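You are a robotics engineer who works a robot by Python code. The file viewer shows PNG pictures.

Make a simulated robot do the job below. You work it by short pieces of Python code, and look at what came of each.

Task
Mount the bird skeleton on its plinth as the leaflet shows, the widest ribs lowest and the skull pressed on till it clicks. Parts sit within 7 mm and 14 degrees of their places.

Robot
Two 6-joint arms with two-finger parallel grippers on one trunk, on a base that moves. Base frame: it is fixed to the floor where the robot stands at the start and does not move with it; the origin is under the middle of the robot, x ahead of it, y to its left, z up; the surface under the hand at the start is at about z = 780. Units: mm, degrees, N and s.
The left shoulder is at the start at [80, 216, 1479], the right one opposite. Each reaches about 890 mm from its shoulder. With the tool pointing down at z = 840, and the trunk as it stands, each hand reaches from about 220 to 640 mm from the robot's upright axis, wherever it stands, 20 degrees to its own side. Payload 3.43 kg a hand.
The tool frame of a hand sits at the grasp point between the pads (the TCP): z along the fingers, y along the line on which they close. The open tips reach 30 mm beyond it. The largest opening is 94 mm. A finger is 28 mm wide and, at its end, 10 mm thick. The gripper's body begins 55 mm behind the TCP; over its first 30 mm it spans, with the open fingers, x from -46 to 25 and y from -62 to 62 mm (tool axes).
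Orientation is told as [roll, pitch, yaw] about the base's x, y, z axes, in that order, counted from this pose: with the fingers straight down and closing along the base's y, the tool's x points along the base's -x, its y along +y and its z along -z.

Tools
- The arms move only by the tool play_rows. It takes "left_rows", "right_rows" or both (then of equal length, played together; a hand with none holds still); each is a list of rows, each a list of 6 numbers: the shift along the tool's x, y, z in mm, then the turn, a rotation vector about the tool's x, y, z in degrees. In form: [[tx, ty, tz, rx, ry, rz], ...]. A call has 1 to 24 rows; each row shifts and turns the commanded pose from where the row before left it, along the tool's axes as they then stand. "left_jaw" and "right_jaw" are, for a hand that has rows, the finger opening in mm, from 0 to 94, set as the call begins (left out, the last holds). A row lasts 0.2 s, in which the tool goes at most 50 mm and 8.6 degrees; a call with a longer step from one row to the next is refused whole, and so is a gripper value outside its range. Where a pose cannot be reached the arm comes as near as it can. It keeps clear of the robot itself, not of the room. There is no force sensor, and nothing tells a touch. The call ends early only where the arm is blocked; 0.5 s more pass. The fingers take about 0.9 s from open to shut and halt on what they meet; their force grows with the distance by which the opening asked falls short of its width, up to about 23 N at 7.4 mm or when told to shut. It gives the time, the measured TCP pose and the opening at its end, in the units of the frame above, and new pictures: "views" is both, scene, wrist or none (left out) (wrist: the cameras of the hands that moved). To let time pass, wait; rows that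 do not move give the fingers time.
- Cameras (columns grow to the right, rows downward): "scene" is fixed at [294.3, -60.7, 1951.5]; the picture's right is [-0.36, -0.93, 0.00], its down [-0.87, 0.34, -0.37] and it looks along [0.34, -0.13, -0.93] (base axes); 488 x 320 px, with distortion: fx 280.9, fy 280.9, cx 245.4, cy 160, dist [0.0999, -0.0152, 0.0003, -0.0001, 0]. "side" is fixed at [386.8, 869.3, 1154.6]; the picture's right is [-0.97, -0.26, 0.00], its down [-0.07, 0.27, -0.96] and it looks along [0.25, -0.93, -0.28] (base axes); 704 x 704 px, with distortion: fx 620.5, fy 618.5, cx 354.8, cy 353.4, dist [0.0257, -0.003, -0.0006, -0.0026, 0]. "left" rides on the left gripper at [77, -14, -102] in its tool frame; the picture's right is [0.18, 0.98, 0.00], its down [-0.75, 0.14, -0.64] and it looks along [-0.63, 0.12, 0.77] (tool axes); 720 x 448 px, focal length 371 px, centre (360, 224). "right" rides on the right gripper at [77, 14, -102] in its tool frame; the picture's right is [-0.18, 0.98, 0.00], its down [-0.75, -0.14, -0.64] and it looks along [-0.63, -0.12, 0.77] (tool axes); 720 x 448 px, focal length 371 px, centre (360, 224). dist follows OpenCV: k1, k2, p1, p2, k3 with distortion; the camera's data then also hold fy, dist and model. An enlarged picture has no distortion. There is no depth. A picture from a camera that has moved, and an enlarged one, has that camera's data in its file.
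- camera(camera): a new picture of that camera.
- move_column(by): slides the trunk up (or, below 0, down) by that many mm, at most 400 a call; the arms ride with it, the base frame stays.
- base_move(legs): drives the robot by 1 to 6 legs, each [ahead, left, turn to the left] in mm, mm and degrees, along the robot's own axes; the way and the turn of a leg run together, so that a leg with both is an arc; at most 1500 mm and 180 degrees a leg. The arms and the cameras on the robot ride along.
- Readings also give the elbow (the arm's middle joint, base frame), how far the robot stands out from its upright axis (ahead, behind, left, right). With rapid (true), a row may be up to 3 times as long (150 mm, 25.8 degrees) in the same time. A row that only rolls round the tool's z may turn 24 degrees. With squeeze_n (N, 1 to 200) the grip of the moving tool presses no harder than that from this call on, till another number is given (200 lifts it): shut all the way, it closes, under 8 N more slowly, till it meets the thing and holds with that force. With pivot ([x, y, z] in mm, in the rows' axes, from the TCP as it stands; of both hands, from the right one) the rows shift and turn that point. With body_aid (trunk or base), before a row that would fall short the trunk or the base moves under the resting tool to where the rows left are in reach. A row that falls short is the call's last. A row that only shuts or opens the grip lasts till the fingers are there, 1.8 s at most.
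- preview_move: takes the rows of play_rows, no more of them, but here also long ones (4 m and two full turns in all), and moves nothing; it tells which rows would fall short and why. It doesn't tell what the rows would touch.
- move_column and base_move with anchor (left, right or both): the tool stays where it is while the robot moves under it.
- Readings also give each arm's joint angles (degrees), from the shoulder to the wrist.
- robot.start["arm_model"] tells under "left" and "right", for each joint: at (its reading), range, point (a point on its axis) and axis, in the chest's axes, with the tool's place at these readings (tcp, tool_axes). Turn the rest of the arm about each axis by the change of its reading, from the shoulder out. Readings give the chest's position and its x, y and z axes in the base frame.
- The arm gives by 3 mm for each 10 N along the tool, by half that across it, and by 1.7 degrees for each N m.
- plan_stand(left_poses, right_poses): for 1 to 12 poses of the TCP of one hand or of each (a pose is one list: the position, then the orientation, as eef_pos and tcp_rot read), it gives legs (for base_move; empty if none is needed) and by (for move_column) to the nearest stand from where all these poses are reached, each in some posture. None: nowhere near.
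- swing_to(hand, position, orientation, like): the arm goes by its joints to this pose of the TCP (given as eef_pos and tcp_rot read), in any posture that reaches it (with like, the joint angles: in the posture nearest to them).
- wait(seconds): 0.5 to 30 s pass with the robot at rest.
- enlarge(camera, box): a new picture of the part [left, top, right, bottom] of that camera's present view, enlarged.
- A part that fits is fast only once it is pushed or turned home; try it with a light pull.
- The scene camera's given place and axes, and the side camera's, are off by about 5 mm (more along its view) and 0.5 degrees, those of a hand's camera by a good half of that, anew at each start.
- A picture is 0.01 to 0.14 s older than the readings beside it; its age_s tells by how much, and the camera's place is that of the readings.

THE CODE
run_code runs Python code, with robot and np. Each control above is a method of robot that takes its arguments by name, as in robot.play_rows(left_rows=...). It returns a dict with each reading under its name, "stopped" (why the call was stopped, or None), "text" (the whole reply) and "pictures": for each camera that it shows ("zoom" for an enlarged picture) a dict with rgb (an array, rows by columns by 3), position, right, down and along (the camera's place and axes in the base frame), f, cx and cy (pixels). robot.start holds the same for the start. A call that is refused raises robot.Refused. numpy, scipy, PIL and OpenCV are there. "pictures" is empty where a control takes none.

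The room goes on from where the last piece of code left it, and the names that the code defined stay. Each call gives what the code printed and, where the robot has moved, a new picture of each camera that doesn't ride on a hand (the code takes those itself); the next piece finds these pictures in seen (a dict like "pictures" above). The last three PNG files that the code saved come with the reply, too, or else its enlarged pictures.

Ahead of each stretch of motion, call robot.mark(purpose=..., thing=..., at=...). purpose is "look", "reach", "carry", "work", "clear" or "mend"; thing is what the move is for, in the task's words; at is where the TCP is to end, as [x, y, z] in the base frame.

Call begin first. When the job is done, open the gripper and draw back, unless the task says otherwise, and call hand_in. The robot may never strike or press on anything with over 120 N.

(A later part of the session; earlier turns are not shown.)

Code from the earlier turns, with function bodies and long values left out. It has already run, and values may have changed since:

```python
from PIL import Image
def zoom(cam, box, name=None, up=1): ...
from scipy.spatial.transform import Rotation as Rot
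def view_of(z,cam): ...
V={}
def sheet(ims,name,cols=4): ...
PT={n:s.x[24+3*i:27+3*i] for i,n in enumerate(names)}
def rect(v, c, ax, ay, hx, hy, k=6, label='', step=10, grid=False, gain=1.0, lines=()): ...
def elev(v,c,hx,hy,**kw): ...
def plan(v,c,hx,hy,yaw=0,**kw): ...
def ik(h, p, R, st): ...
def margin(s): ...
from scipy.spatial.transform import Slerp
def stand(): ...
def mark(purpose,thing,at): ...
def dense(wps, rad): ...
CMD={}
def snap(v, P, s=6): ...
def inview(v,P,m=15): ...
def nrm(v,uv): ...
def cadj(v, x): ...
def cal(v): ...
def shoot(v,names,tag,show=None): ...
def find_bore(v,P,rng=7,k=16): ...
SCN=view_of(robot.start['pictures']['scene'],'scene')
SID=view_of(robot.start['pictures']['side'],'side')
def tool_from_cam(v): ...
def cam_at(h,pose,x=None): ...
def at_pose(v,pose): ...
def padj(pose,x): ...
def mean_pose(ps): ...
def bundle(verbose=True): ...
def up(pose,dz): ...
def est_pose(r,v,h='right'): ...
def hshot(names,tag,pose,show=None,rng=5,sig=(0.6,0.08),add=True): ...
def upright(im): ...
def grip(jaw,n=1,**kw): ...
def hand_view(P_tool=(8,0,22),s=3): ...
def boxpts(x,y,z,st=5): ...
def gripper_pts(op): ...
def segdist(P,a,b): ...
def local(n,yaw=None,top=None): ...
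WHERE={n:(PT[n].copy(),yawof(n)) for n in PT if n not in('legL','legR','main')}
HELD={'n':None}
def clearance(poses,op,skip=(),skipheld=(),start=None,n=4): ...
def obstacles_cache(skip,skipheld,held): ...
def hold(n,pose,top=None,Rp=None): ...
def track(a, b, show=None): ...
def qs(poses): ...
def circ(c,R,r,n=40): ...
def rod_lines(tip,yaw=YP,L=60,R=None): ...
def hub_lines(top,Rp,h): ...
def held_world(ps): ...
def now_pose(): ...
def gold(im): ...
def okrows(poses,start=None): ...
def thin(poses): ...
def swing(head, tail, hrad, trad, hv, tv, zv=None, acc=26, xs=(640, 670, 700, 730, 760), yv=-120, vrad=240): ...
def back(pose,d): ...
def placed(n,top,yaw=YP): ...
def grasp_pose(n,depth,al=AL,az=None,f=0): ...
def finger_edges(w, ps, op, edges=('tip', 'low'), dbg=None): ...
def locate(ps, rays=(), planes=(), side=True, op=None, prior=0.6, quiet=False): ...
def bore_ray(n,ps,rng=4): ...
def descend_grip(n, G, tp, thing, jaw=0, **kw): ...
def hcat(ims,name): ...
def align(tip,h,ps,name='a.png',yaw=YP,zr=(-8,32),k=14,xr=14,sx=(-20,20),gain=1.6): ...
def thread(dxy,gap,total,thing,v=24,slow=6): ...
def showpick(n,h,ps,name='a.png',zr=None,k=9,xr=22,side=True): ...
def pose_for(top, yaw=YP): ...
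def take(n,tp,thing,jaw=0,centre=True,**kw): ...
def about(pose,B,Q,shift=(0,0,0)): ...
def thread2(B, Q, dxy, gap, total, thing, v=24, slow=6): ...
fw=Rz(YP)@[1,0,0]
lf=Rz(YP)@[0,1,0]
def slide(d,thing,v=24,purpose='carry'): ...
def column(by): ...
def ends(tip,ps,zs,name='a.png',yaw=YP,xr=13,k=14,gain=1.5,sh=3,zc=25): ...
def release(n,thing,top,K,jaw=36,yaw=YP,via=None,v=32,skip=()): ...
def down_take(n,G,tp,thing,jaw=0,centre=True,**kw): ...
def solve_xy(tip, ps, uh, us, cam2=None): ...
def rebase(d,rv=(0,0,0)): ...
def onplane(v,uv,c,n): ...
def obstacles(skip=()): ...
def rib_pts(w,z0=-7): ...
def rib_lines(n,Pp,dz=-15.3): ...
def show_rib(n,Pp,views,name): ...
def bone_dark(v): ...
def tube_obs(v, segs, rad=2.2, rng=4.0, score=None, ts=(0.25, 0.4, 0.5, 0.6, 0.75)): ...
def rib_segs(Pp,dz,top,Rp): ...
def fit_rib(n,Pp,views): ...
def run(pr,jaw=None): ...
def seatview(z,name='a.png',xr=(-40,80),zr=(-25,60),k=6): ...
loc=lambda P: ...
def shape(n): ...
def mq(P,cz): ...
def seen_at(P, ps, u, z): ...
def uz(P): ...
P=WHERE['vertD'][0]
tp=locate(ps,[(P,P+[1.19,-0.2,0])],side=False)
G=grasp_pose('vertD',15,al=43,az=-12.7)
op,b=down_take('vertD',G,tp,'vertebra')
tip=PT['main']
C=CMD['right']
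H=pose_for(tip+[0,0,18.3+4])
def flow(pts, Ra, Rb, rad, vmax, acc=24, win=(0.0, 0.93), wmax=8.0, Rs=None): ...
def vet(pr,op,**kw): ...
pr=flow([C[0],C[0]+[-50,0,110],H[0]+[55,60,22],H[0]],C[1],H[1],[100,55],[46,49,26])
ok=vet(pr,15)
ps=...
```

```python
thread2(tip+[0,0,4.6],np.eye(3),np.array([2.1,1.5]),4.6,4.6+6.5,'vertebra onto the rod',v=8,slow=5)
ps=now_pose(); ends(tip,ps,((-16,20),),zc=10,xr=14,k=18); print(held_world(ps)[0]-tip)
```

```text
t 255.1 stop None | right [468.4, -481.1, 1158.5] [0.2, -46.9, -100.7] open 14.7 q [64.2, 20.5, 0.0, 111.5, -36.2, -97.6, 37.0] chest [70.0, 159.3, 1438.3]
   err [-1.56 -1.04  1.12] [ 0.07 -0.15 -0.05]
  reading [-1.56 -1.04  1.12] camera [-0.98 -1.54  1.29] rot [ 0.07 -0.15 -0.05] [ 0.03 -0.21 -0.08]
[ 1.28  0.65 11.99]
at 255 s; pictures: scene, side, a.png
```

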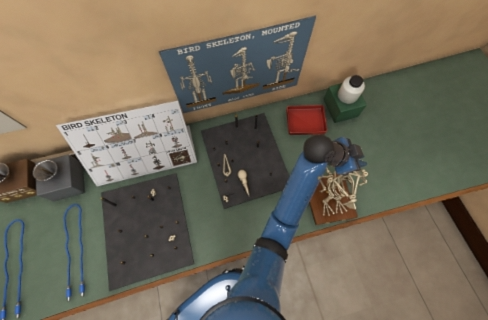

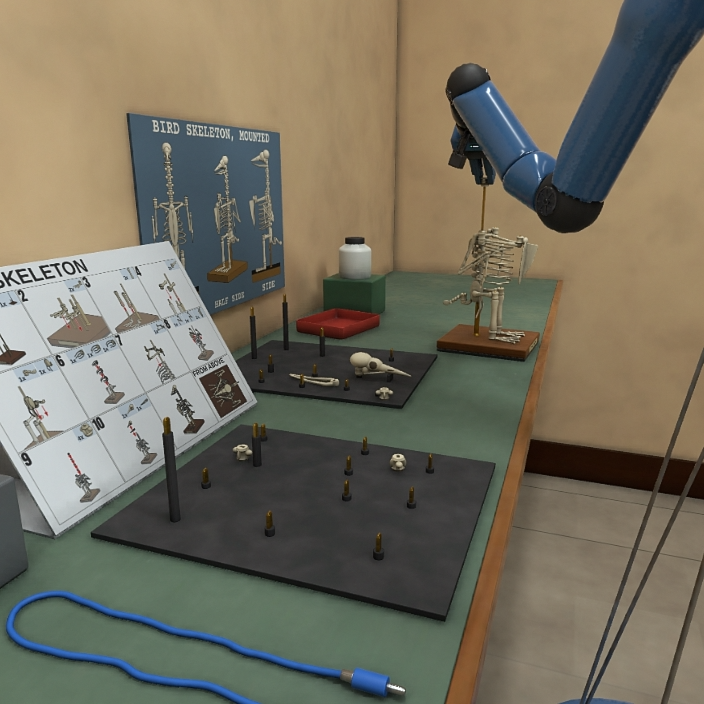

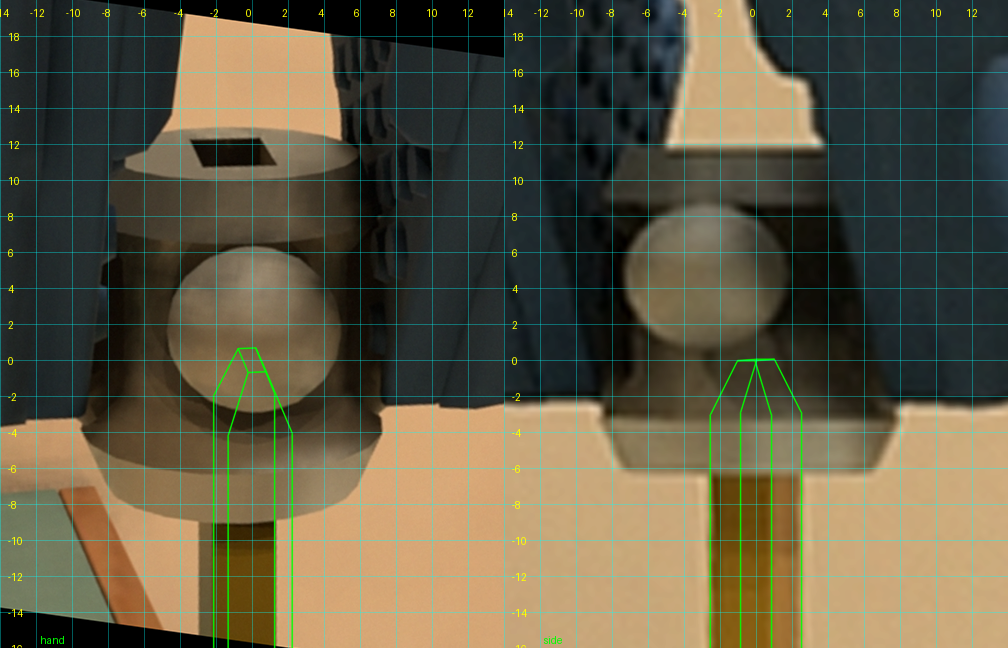

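```python
clearance([up(CMD['right'],-89.3)],15,skip=('main',),n=10)
slide(89.3,'vertebra down the rod',v=26)
ps=now_pose(); b0=np.r_[tip[:2],1033.7]
wh=at_pose(snap(cam_at('right',ps),b0+[0,0,6],4),ps); ws=cal(snap(cal(SID),b0,6))
hcat([elev(wh,b0,(-18,18),(-14,24),k=12,step=2,gain=1.5,grid=True),elev(ws,b0,(-30,40),(-25,30),k=8,step=10,gain=1.3,grid=True)],'a.png')
```

```text
clear: [('held', 'shoulder', -3.0), ('finger', 'shoulder', 2.7), ('held', 'ribN', 16.6), ('finger', 'ribN', 20.5)]
t 256.8 stop None | right [467.9, -482.3, 1068.4] [0.3, -47.1, -100.7] open 14.7 q [64.2, 13.9, 0.0, 103.4, -36.0, -85.5, 45.8] chest [70.1, 159.3, 1438.3]
   err [-2.06 -2.24  0.32] [-0.14 -0.18  0.02]
  reading [-2.06 -2.24  0.32] camera [-1.05 -2.12  0.64] rot [-0.14 -0.18  0.02] [ 0.03 -0.12 -0.1 ]
at 257 s; pictures: scene, side, a.png
```

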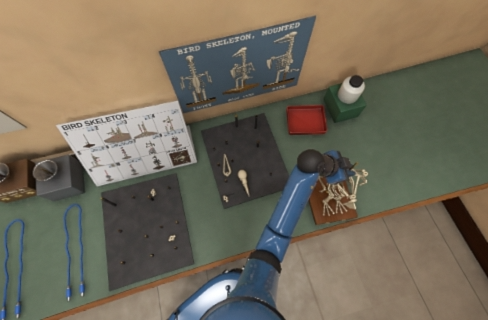

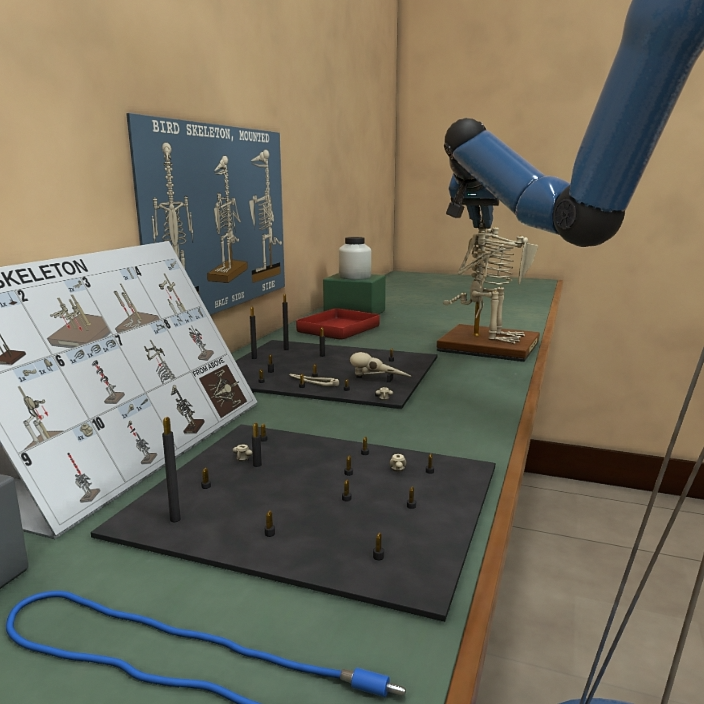

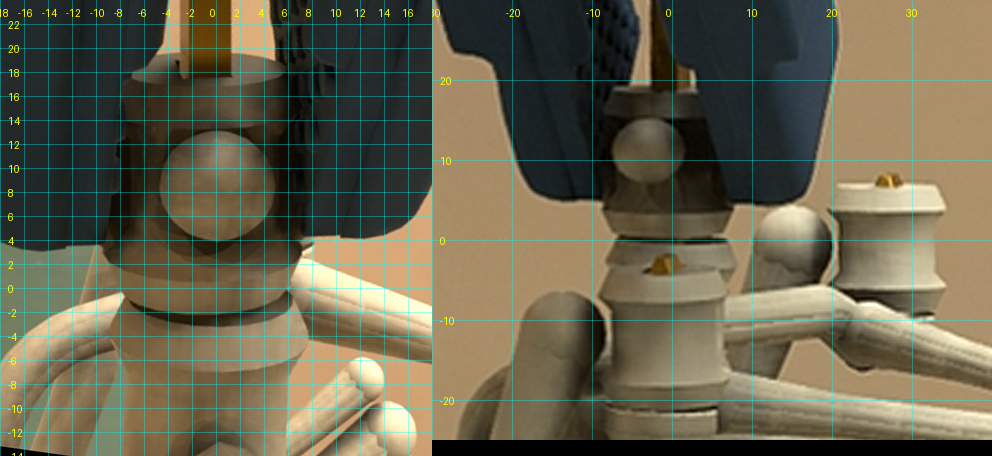

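```python
C=CMD['right']; K=up(back(C,52),6)
release('vertD','first vertebra',np.r_[tip[:2],1051.9],K,jaw=44,skip=('main',))
print(HELD['n'])
sc=cal(snap(cal(SCN),[650,-140,800],6)); ws=cal(snap(cal(SID),[640,-140,810],4.5))
a=plan(sc,np.array([650,-140,795.]),(-110,130),(-110,100),k=3.5,step=20,grid=True,gain=1.5)
a.save('a.png'); Image.fromarray(ws['rgb']).resize((1056,1056),Image.LANCZOS).crop((0,250,1056,800)).save('b.png')
```

```text
clear: [('finger', 'vertD', 11.7), ('finger', 'shoulder', 14.7), ('finger', 'ribN', 22.6)]
t 259.4 stop None | right [476.0, -442.8, 1109.5] [0.3, -47.1, -100.7] open 43.7 q [59.8, 13.4, 0.0, 112.2, -38.2, -94.5, 43.7] chest [70.5, 159.8, 1438.3]
   err [-0.89 -0.14 -0.04] [-0.14 -0.18  0.02]
None
at 259 s; pictures: scene, side, a.png, b.png
```

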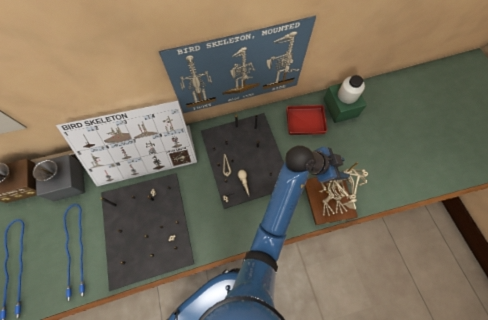

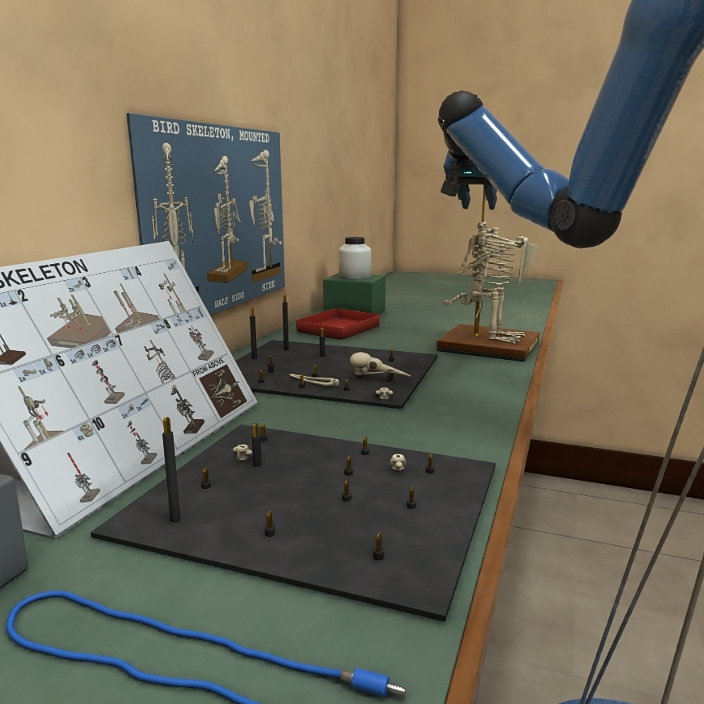

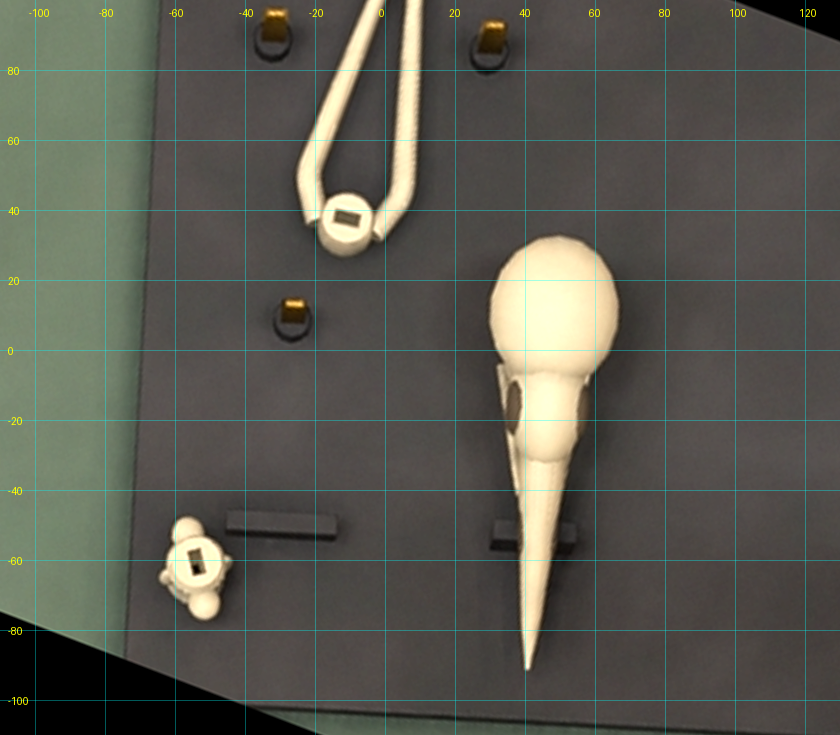

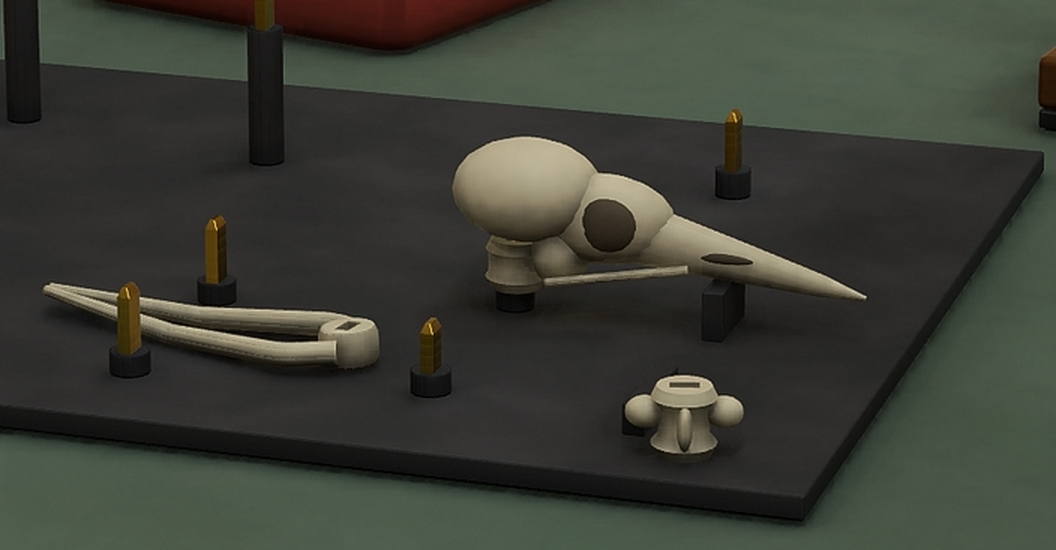

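```python
C=CMD['right']; G=grasp_pose('vertC',13.5,al=44,az=-76.9); Hh=up(G,26)
pr=flow([C[0],Hh[0]+[-6,-14,80],Hh[0]],C[1],Hh[1],[(150,60)],[49,30],acc=26)
ok=vet(pr,44); print(np.array([p for p,R in pr]).round())
if ok:
    mark('reach','second vertebra',Hh[0]); run(pr)
    ps=now_pose(); rays=bore_ray('vertC',ps); tp=locate(ps,rays); showpick('vertC',18.3,tp,k=11)
    v=robot.camera(camera='right')['pictures']['right']; V['C_hover']=at_pose(view_of(v,'right'),tp); Image.fromarray(v['rgb']).rotate(180).resize((1440,896),Image.LANCZOS).save('b.png')
```

```text
rows 13 margin 19.6 dq [7. 4. 7. 2. 3. 6.] ok True 
  clear: [('finger', 'vertC', 18.3)]
[[ 480. -432. 1104.]
 [ 489. -399. 1087.]
 [ 501. -356. 1066.]
 [ 513. -314. 1044.]
 [ 525. -272. 1023.]
 [ 537. -230. 1001.]
 [ 549. -189.  979.]
 [ 561. -149.  955.]
 [ 569. -122.  934.]
 [ 575. -101.  914.]
 [ 580.  -85.  890.]
 [ 583.  -77.  862.]
 [ 584.  -74.  849.]]
t 262.5 stop None | right [584.1, -75.1, 849.9] [0.1, -46.2, -77.2] open 43.7 q [1.7, 1.2, 0.0, 79.9, -46.3, -85.3, 98.1] chest [70.7, 160.1, 1439.2]
   err [ 0.11 -0.71  0.82] [-0.18 -0.11 -0.23]
  reading [ 0.11 -0.71  0.82] camera [-0.93 -1.24  0.42] rot [-0.18 -0.11 -0.23] [-0.1  -0.16 -0.22]
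  bore vertC [0.71 1.73 0.  ] -76.4 [7.53 3.87] 0.09
  side edges [('tip', -1.4, 1.45), ('low', -0.1, 0.12)]
  located: from estimate [-0.6   0.06  0.69] from command [-0.87 -0.59  1.11] misfit 1.9
at 262 s; pictures: scene, side, a.png, b.png
```

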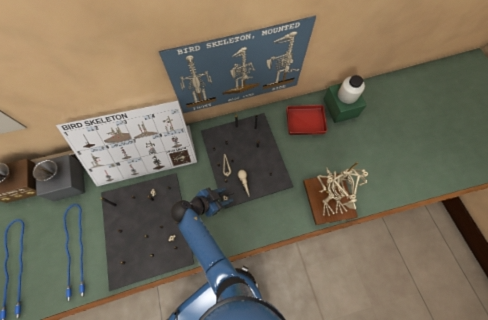

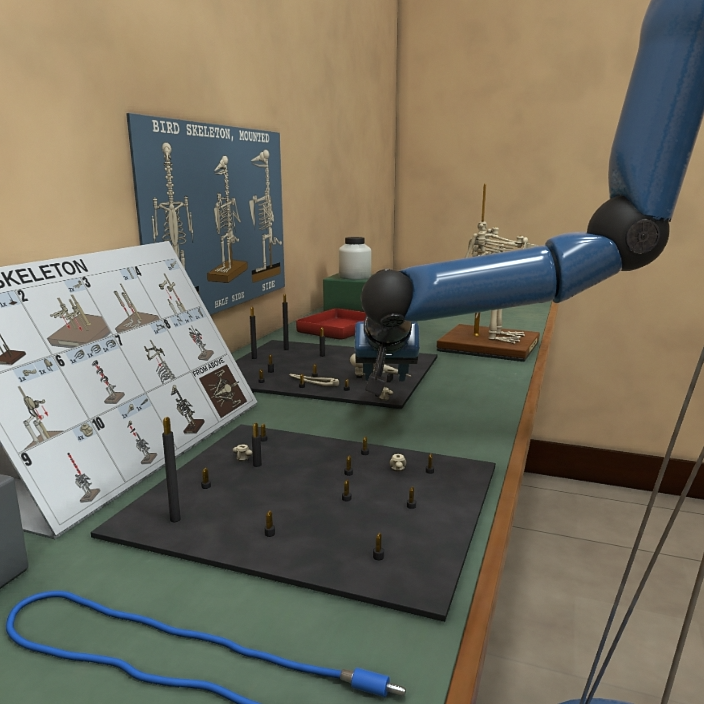

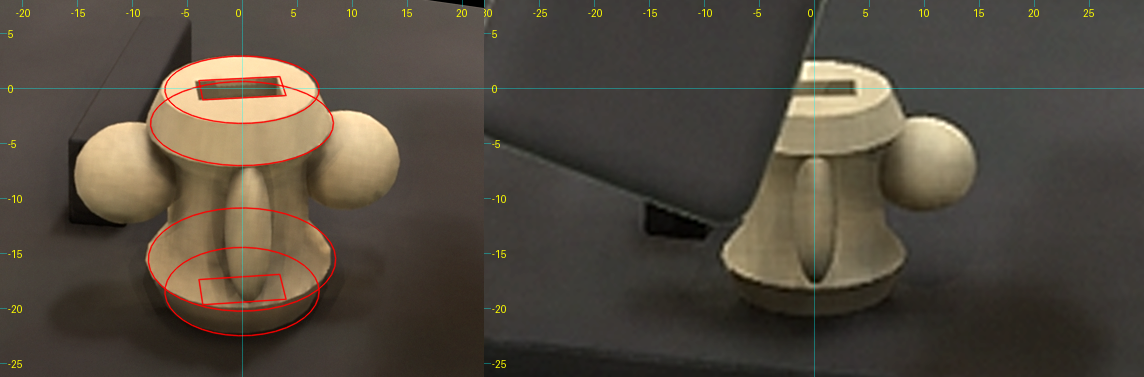

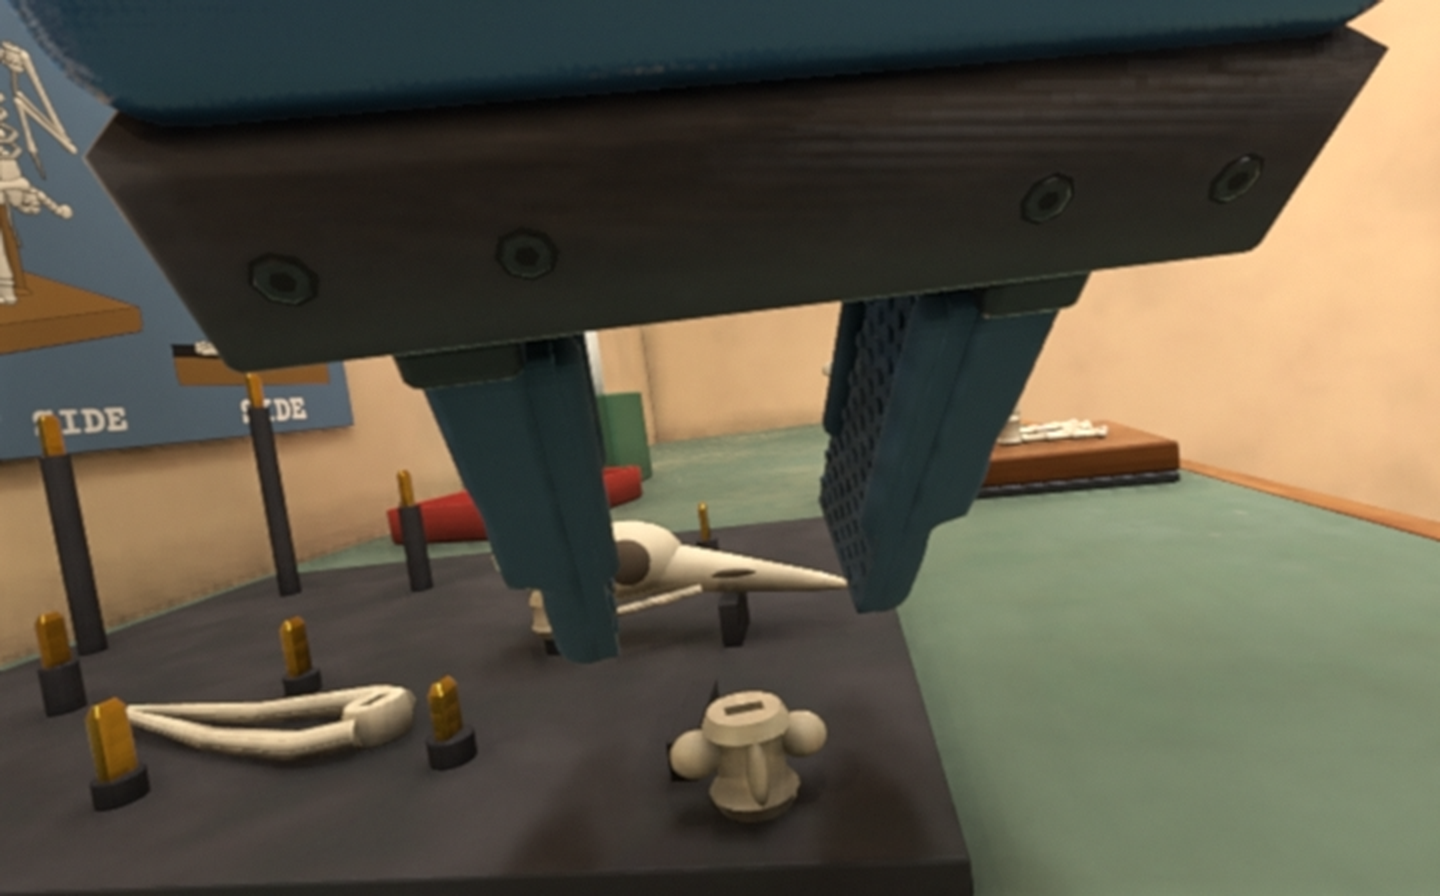

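```python
J=WHERE['jaw'][0]; Jy=WHERE['jaw'][1]; jd=-np.array([np.cos(np.radians(Jy)),np.sin(np.radians(Jy)),0])
w=at_pose(snap(cam_at('right',tp),J+45*jd,3.6),tp); V['jaw_C1']=w
w2=at_pose(snap(cam_at('right',tp),J+[0,0,-4],6),tp); V['jaw_C2']=w2
a=rect(w,J,jd,np.array([0,0,1.]),(-15,100),(-20,15),k=9,step=5,grid=True,gain=1.0)
b=rect(cal(snap(cal(SID),J+45*jd,6)),J,jd,np.array([0,0,1.]),(-15,100),(-20,15),k=9,step=5,grid=True,gain=1.2)
sheet([a,b],'a.png',cols=1)
z=zoom('side',[228,135,288,195]); z2=zoom('side',[195,140,255,200])
hcat([Image.fromarray(z['rgb']),Image.fromarray(z2['rgb'])],'b.png')
upright(Image.fromarray(w2['rgb'])).save('c.png')
```

```text
at 262 s; pictures: a.png, b.png, c.png
```

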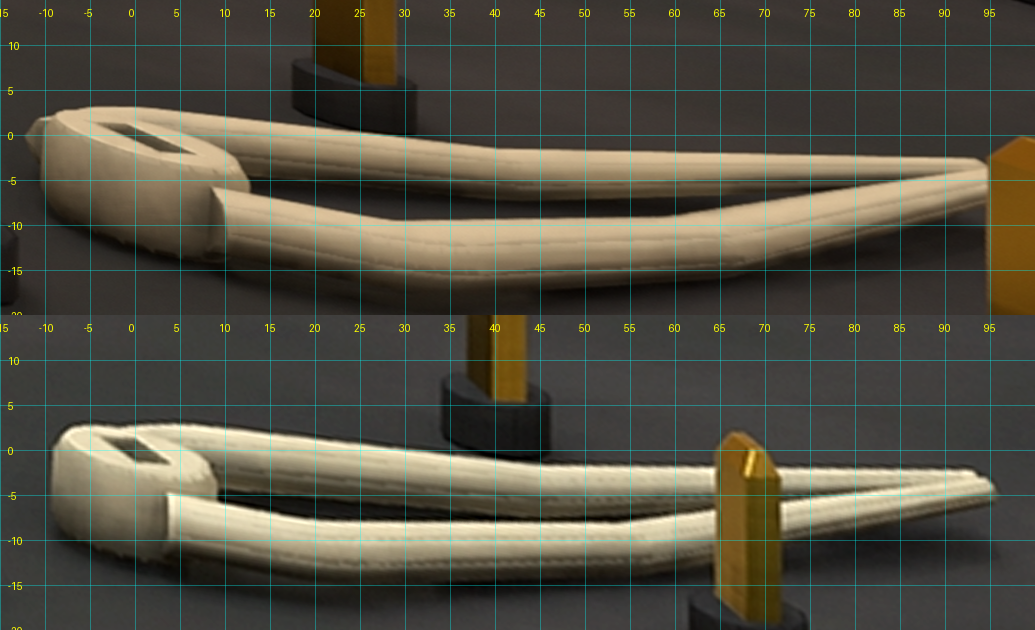

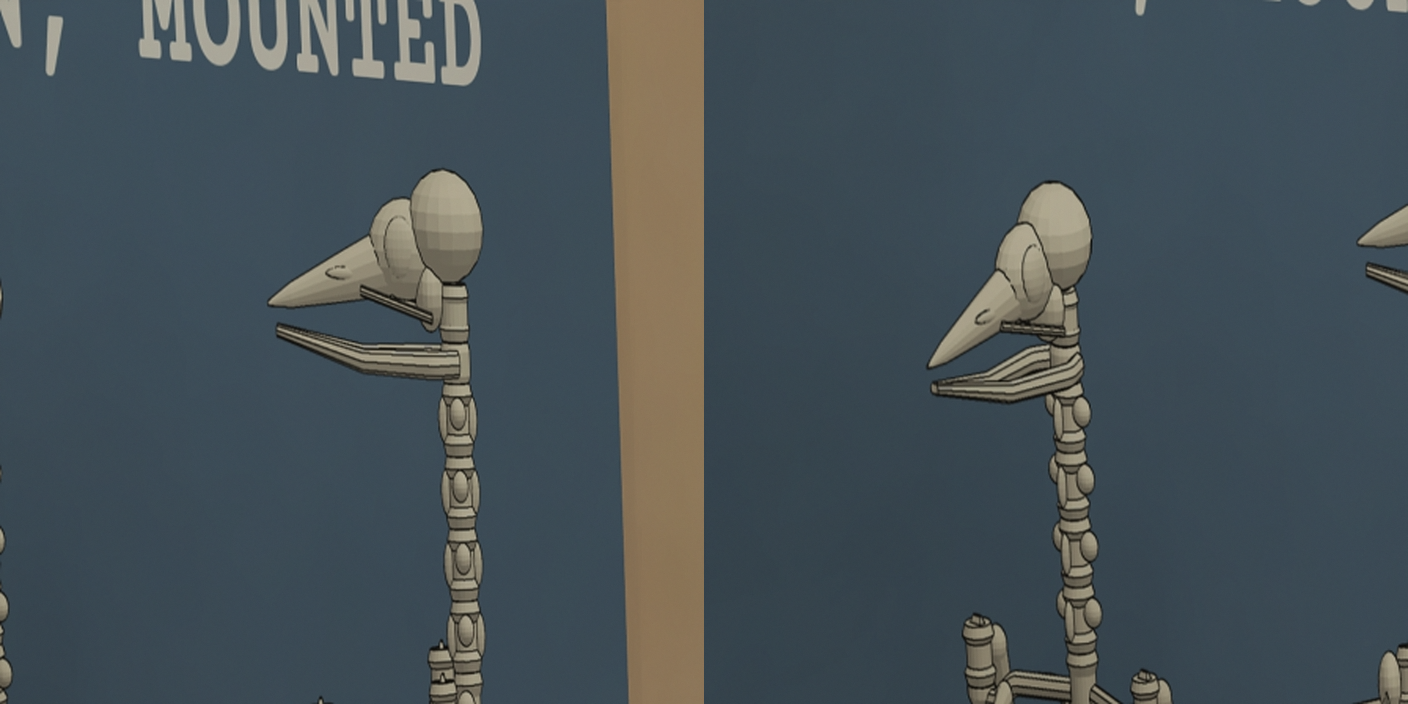

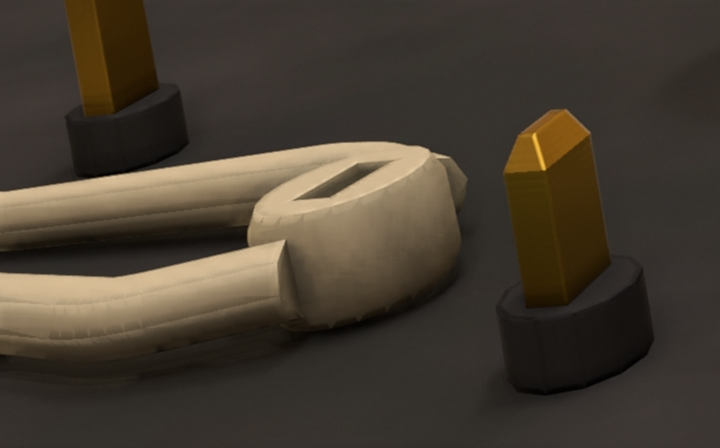

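```python
op,b=down_take('vertC',G,tp,'second vertebra'); print(op)
ps=now_pose(); tp2=locate(ps,side=False); showpick('vertC',18.3,(G[0],ps[1]),k=12,xr=24)
v=robot.camera(camera='right')['pictures']['right']; V['C_grasp']=at_pose(view_of(v,'right'),(G[0],ps[1])); Image.fromarray(v['rgb']).rotate(180).resize((1440,896),Image.LANCZOS).crop((0,400,1440,896)).save('c.png')
```

```text
t 263.6 stop None | right [583.3, -73.7, 821.7] [0.1, -46.2, -77.2] open 43.7 q [1.7, 2.8, 0.0, 72.8, -46.8, -81.6, 102.0] chest [70.8, 160.2, 1439.2]
   err [-1.55  0.1  -0.28] [-0.18 -0.11 -0.23]
t 264.6 stop None | right [584.3, -74.1, 823.5] [0.1, -46.2, -77.1] open 27.8 q [1.7, 2.8, 0.0, 73.0, -46.7, -81.7, 101.9] chest [70.8, 160.1, 1439.2]
   err [-0.55 -0.3   1.52] [-0.18 -0.11 -0.13]
held vertC [ 4.29 -0.   20.62]
27.8
  reading [-0.55 -0.3   1.52] camera [-0.5 -1.5  0.7] rot [-0.18 -0.11 -0.13] [-0.1  -0.04 -0.12]
  located: from estimate [0. 0. 0.] from command [-0.35 -0.6   0.74] misfit 0.0
at 265 s; pictures: scene, side, b.png, a.png, c.png
```

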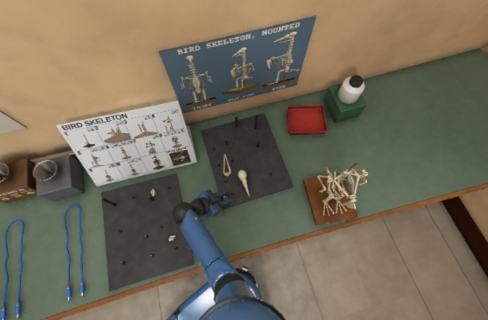

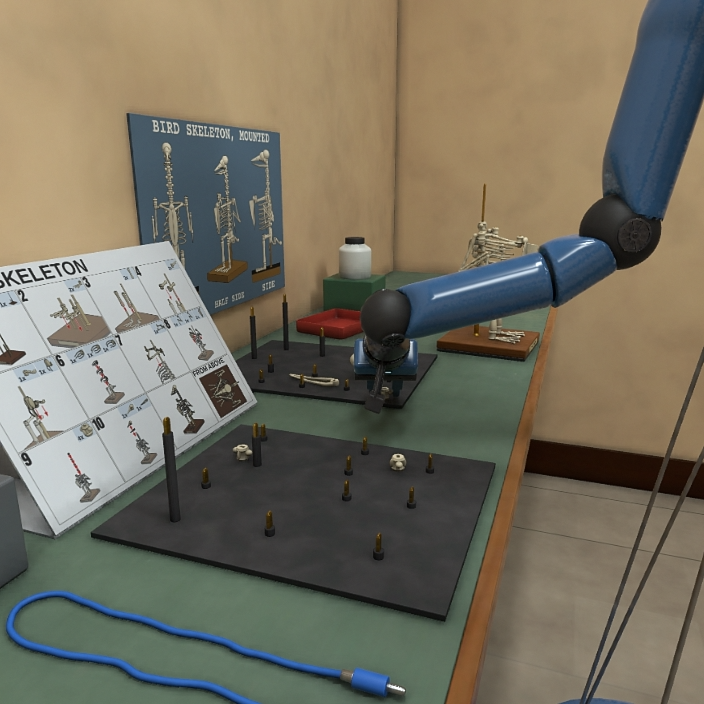

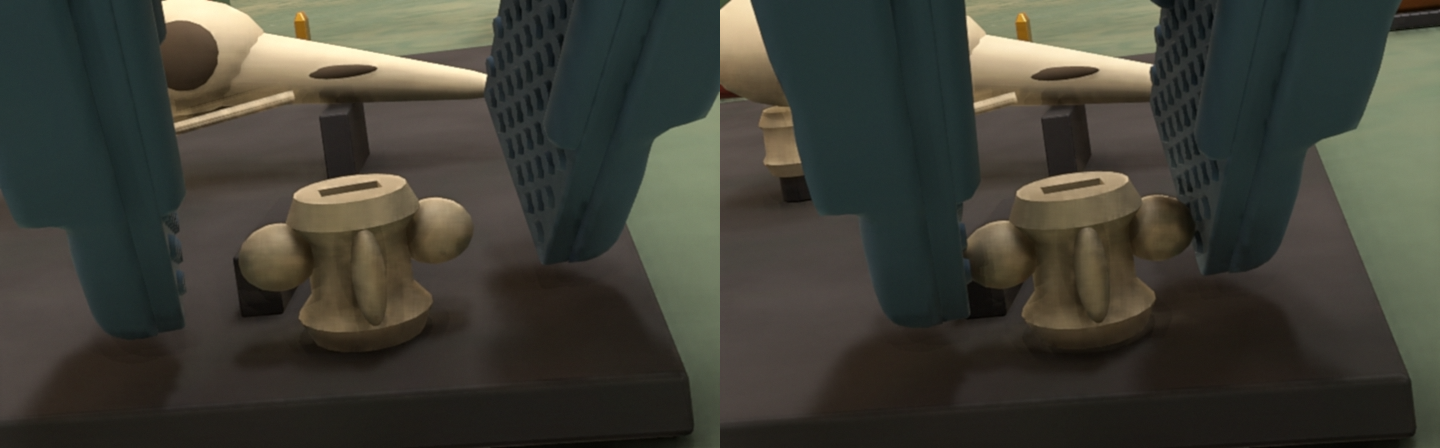

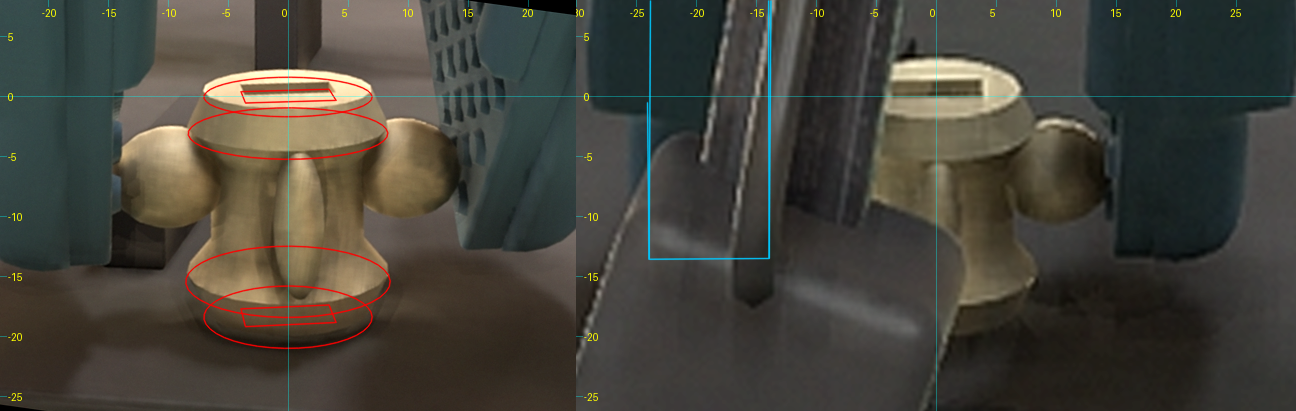

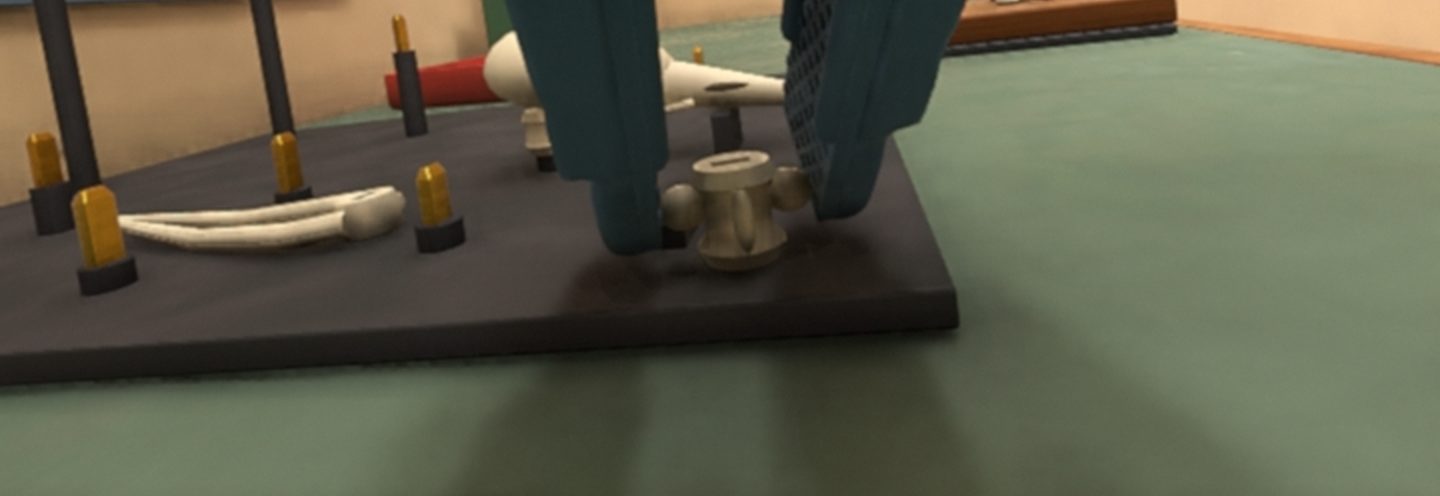

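```python
HELD['p']=HELD['p']+HELD['R0'].T@np.array([0,0,0.7]); HELD['yaw']=-76.7
C=CMD['right']; H=pose_for(tip+[0,0,18.1+4])
for via in ([75,75,22],[100,80,22],[120,90,20]):
    pr=flow([C[0],C[0]+[2,-4,90],H[0]+via,H[0]],C[1],H[1],[(60,120),(90,70)],[44,49,28],acc=24,win=(0.05,0.93))
    ok=vet(pr[1:],28,start=pr[0])
    if ok: break
print(np.array([p for p,R in pr]).round())
if ok:
    mark('carry','second vertebra to the rod',H[0]); run(pr); ps=now_pose()
    ends(tip,ps,((-10,26),),zc=10,xr=16,k=18); print(held_world(ps)[0]-tip)
```

```text
rows 16 margin 10.5 dq [11.  8. 10. 13.  8. 18.] ok True 
  clear: [('held', 'main', 3.1), ('finger', 'main', 11.7), ('held', 'mat', 19.1), ('finger', 'mat', 23.4)]
[[ 585.  -74.  833.]
 [ 586.  -77.  867.]
 [ 584.  -94.  906.]
 [ 580. -120.  940.]
 [ 574. -153.  974.]
 [ 568. -189. 1004.]
 [ 562. -226. 1034.]
 [ 555. -262. 1064.]
 [ 549. -298. 1094.]
 [ 543. -335. 1124.]
 [ 535. -372. 1152.]
 [ 525. -400. 1168.]
 [ 513. -423. 1177.]
 [ 498. -445. 1180.]
 [ 480. -465. 1177.]
 [ 462. -484. 1171.]
 [ 454. -492. 1169.]]
t 268.5 stop None | right [452.7, -491.2, 1171.9] [-0.1, -46.1, -10.7] open 27.8 q [94.4, 25.6, 0.0, 106.2, 43.0, -104.4, -45.0] chest [70.8, 159.9, 1439.2]
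   err [-1.25  0.36  3.01] [-0.09 -0.09 -0.17]
  reading [-1.25  0.36  3.01] camera [-2.03  0.06  0.53] rot [-0.09 -0.09 -0.17] [-0.02 -0.03 -0.19]
[-1.09  0.11 23.29]
at 268 s; pictures: scene, side, a.png
```

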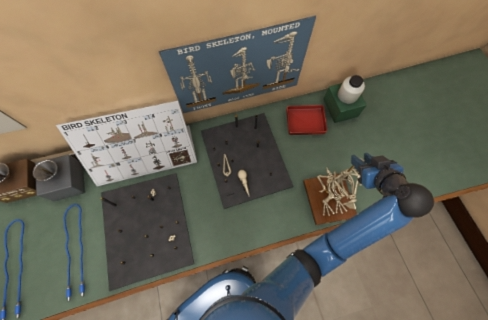

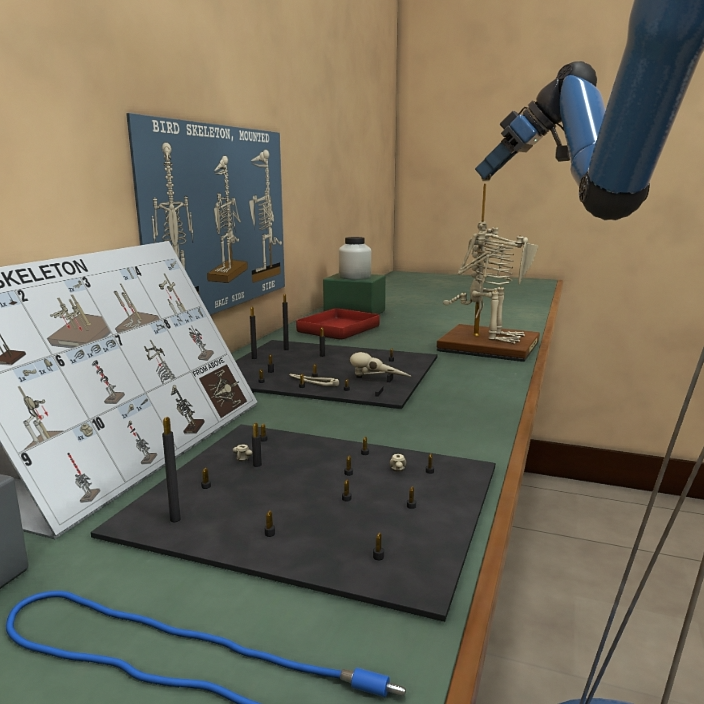

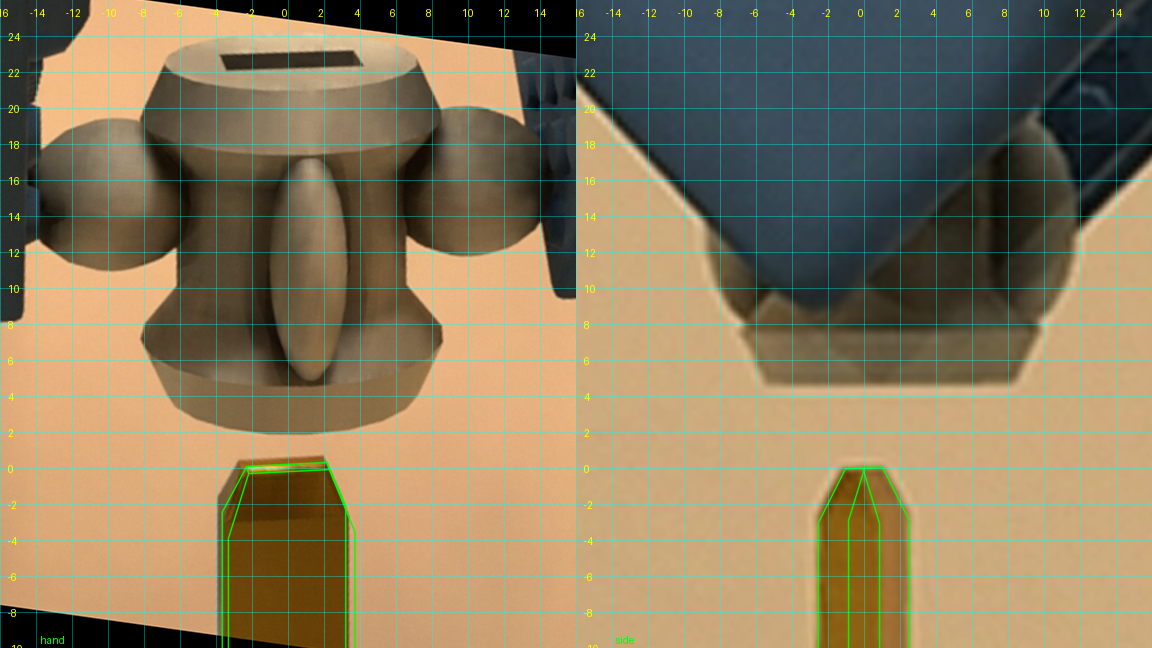

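```python
dxy=solve_xy(tip,ps,0.45,1.5)
thread2(tip+[0,0,4.7],np.eye(3),dxy,4.7,82.3,'second vertebra down the rod',v=26,slow=5)
def stackview(z):
    ps=now_pose(); b0=np.r_[tip[:2],z]
    wh=at_pose(snap(cam_at('right',ps),b0+[0,0,6],4),ps); ws=cal(snap(cal(SID),b0,6))
    hcat([elev(wh,b0,(-18,18),(-14,24),k=12,step=2,gain=1.5,grid=True),elev(ws,b0,(-30,40),(-25,30),k=8,step=10,gain=1.3,grid=True)],'a.png')
stackview(1051.9)
```

```text
shift [1.5 0. ]
t 270.4 stop None | right [454.1, -490.8, 1086.6] [-0.1, -46.1, -10.7] open 27.8 q [94.2, 19.5, 0.0, 99.2, 41.4, -94.6, -53.9] chest [70.8, 160.0, 1439.2]
   err [-1.35  0.76  0.01] [-0.09 -0.09 -0.17]
  reading [-1.35  0.76  0.01] camera [-0.71 -1.24  0.7 ] rot [-0.09 -0.09 -0.17] [ 0.02 -0.03 -0.15]
at 270 s; pictures: scene, side, a.png
```

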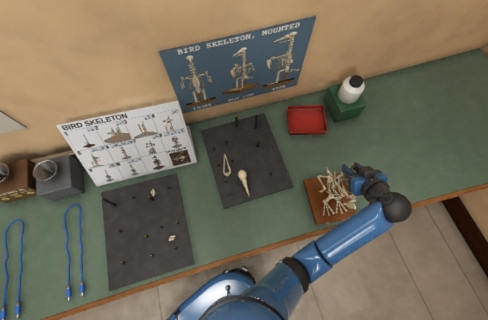

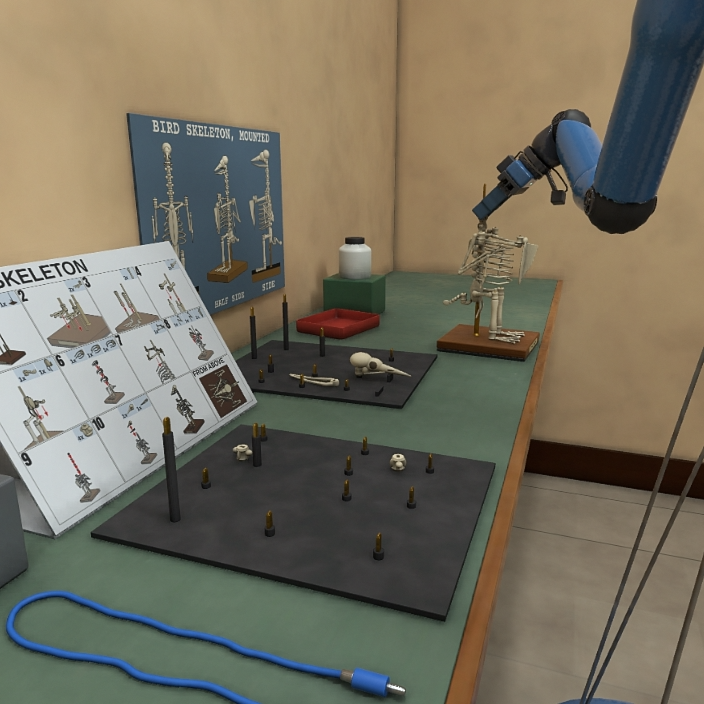

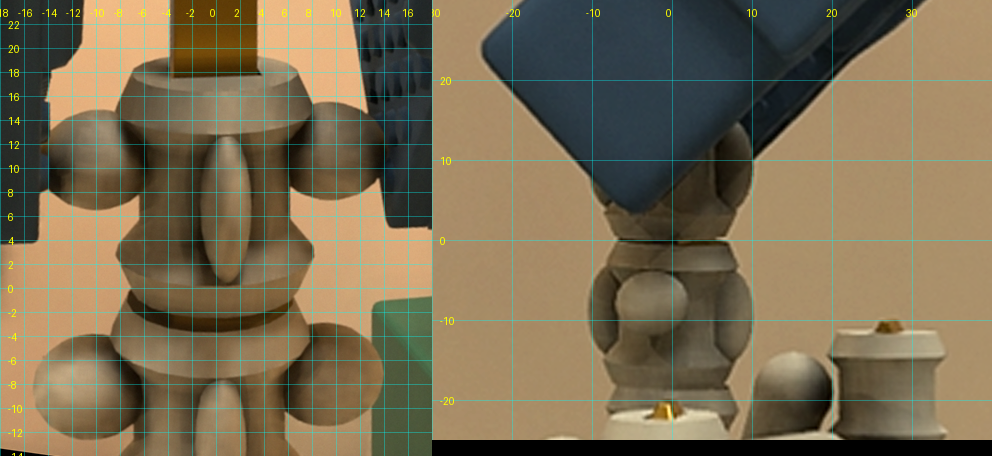

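```python
C=CMD['right']; K=up(back(C,52),3)
release('vertC','second vertebra',np.r_[tip[:2],1070.1],K,jaw=44,skip=('main',))
C=CMD['right']; G=grasp_pose('vertA',13.5,al=44,az=17.6); Hh=up(G,26)
for via in (None,[560,-150,1040],[600,-130,1030],[640,-120,1030]):
    pts=[C[0],C[0]+100*lf+5*fw]+([] if via is None else [via])+[Hh[0]+[4,-24,80],Hh[0]]
    pr=flow(pts,C[1],Hh[1],[80]+([] if via is None else [220])+[(120,60)],[46]+[49]*(len(pts)-3)+[30],acc=26,win=(0.1,0.93))
    ok=vet(pr,44)
    if ok and np.abs(np.diff([ik('right',p,R,stand())['q'] for p,R in pr],axis=0)).max(0)[[0,3,5]].max()<=24: break
print(np.array([p for p,R in pr]).round(), via)
```

```text
clear: [('finger', 'vertC', 7.2), ('finger', 'vertD', 11.4)]
t 272.8 stop None | right [417.0, -485.4, 1126.1] [-0.1, -46.1, -10.7] open 43.8 q [98.7, 20.2, 0.0, 105.8, 44.2, -102.6, -51.6] chest [70.5, 160.0, 1439.2]
   err [-1.68 -0.72  0.39] [-0.09 -0.09 -0.17]
rows 19 margin 8.6 dq [16.  7.  7. 11.  9. 15.] ok False right hand would fall short: row 7, 8, 9, 10, 11, 12, 13, 14, 15, 16, 17, 18, 19 (row 7: the arm would meet the robot's body; short by 28.0 mm and 2.0 degrees; another posture of the arm reaches the last pose; with body_aid the robot looks for a place from which the rows are in reach)
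  clear: [('finger', 'main', 11.7), ('finger', 'vertA', 18.3)]
rows 19 margin 9.3 dq [12.  6.  7.  9.  7. 12.] ok False right hand would fall short: row 8, 9, 10, 11, 12, 13, 14, 15, 16, 17, 18, 19 (row 8: the arm would meet the robot's body; short by 37.0 mm and 2.0 degrees; another posture of the arm reaches the last pose; with body_aid the robot looks for a place from which the rows are in reach)
  clear: [('finger', 'main', 11.4), ('finger', 'vertA', 18.3)]
rows 19 margin 9.3 dq [11.  6.  7.  8.  6. 11.] ok False right hand would fall short: row 8, 9, 10, 11, 12, 13, 14, 15, 16, 17, 18, 19 (row 8: the arm would meet the robot's body; short by 6.0 mm and 0.0 degrees; another posture of the arm reaches the last pose; with body_aid the robot looks for a place from which the rows are in reach)
  clear: [('finger', 'main', 11.2), ('finger', 'vertA', 18.3)]
rows 20 margin 9.2 dq [10.  5.  7.  8.  5. 10.] ok False right hand would fall short: row 11, 12, 13, 14, 15, 16, 17, 18, 19, 20 (row 11: the arm would meet the robot's body; short by 29.0 mm and 2.0 degrees; another posture of the arm reaches the last pose; with body_aid the robot looks for a place from which the rows are in reach)
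  clear: [('finger', 'main', 11.2), ('finger', 'vertA', 18.3)]
[[ 421. -473. 1126.]
 [ 430. -439. 1125.]
 [ 445. -399. 1121.]
 [ 465. -360. 1114.]
 [ 490. -322. 1102.]
 [ 517. -286. 1090.]
 [ 541. -249. 1076.]
 [ 562. -210. 1062.]
 [ 577. -169. 1047.]
 [ 587. -126. 1031.]
 [ 589.  -83. 1014.]
 [ 584.  -39.  997.]
 [ 573.    2.  981.]
 [ 555.   42.  965.]
 [ 535.   81.  947.]
 [ 521.  109.  928.]
 [ 513.  128.  910.]
 [ 507.  144.  887.]
 [ 504.  153.  860.]
 [ 504.  156.  849.]] [640, -120, 1030]
at 273 s; pictures: scene, side
```

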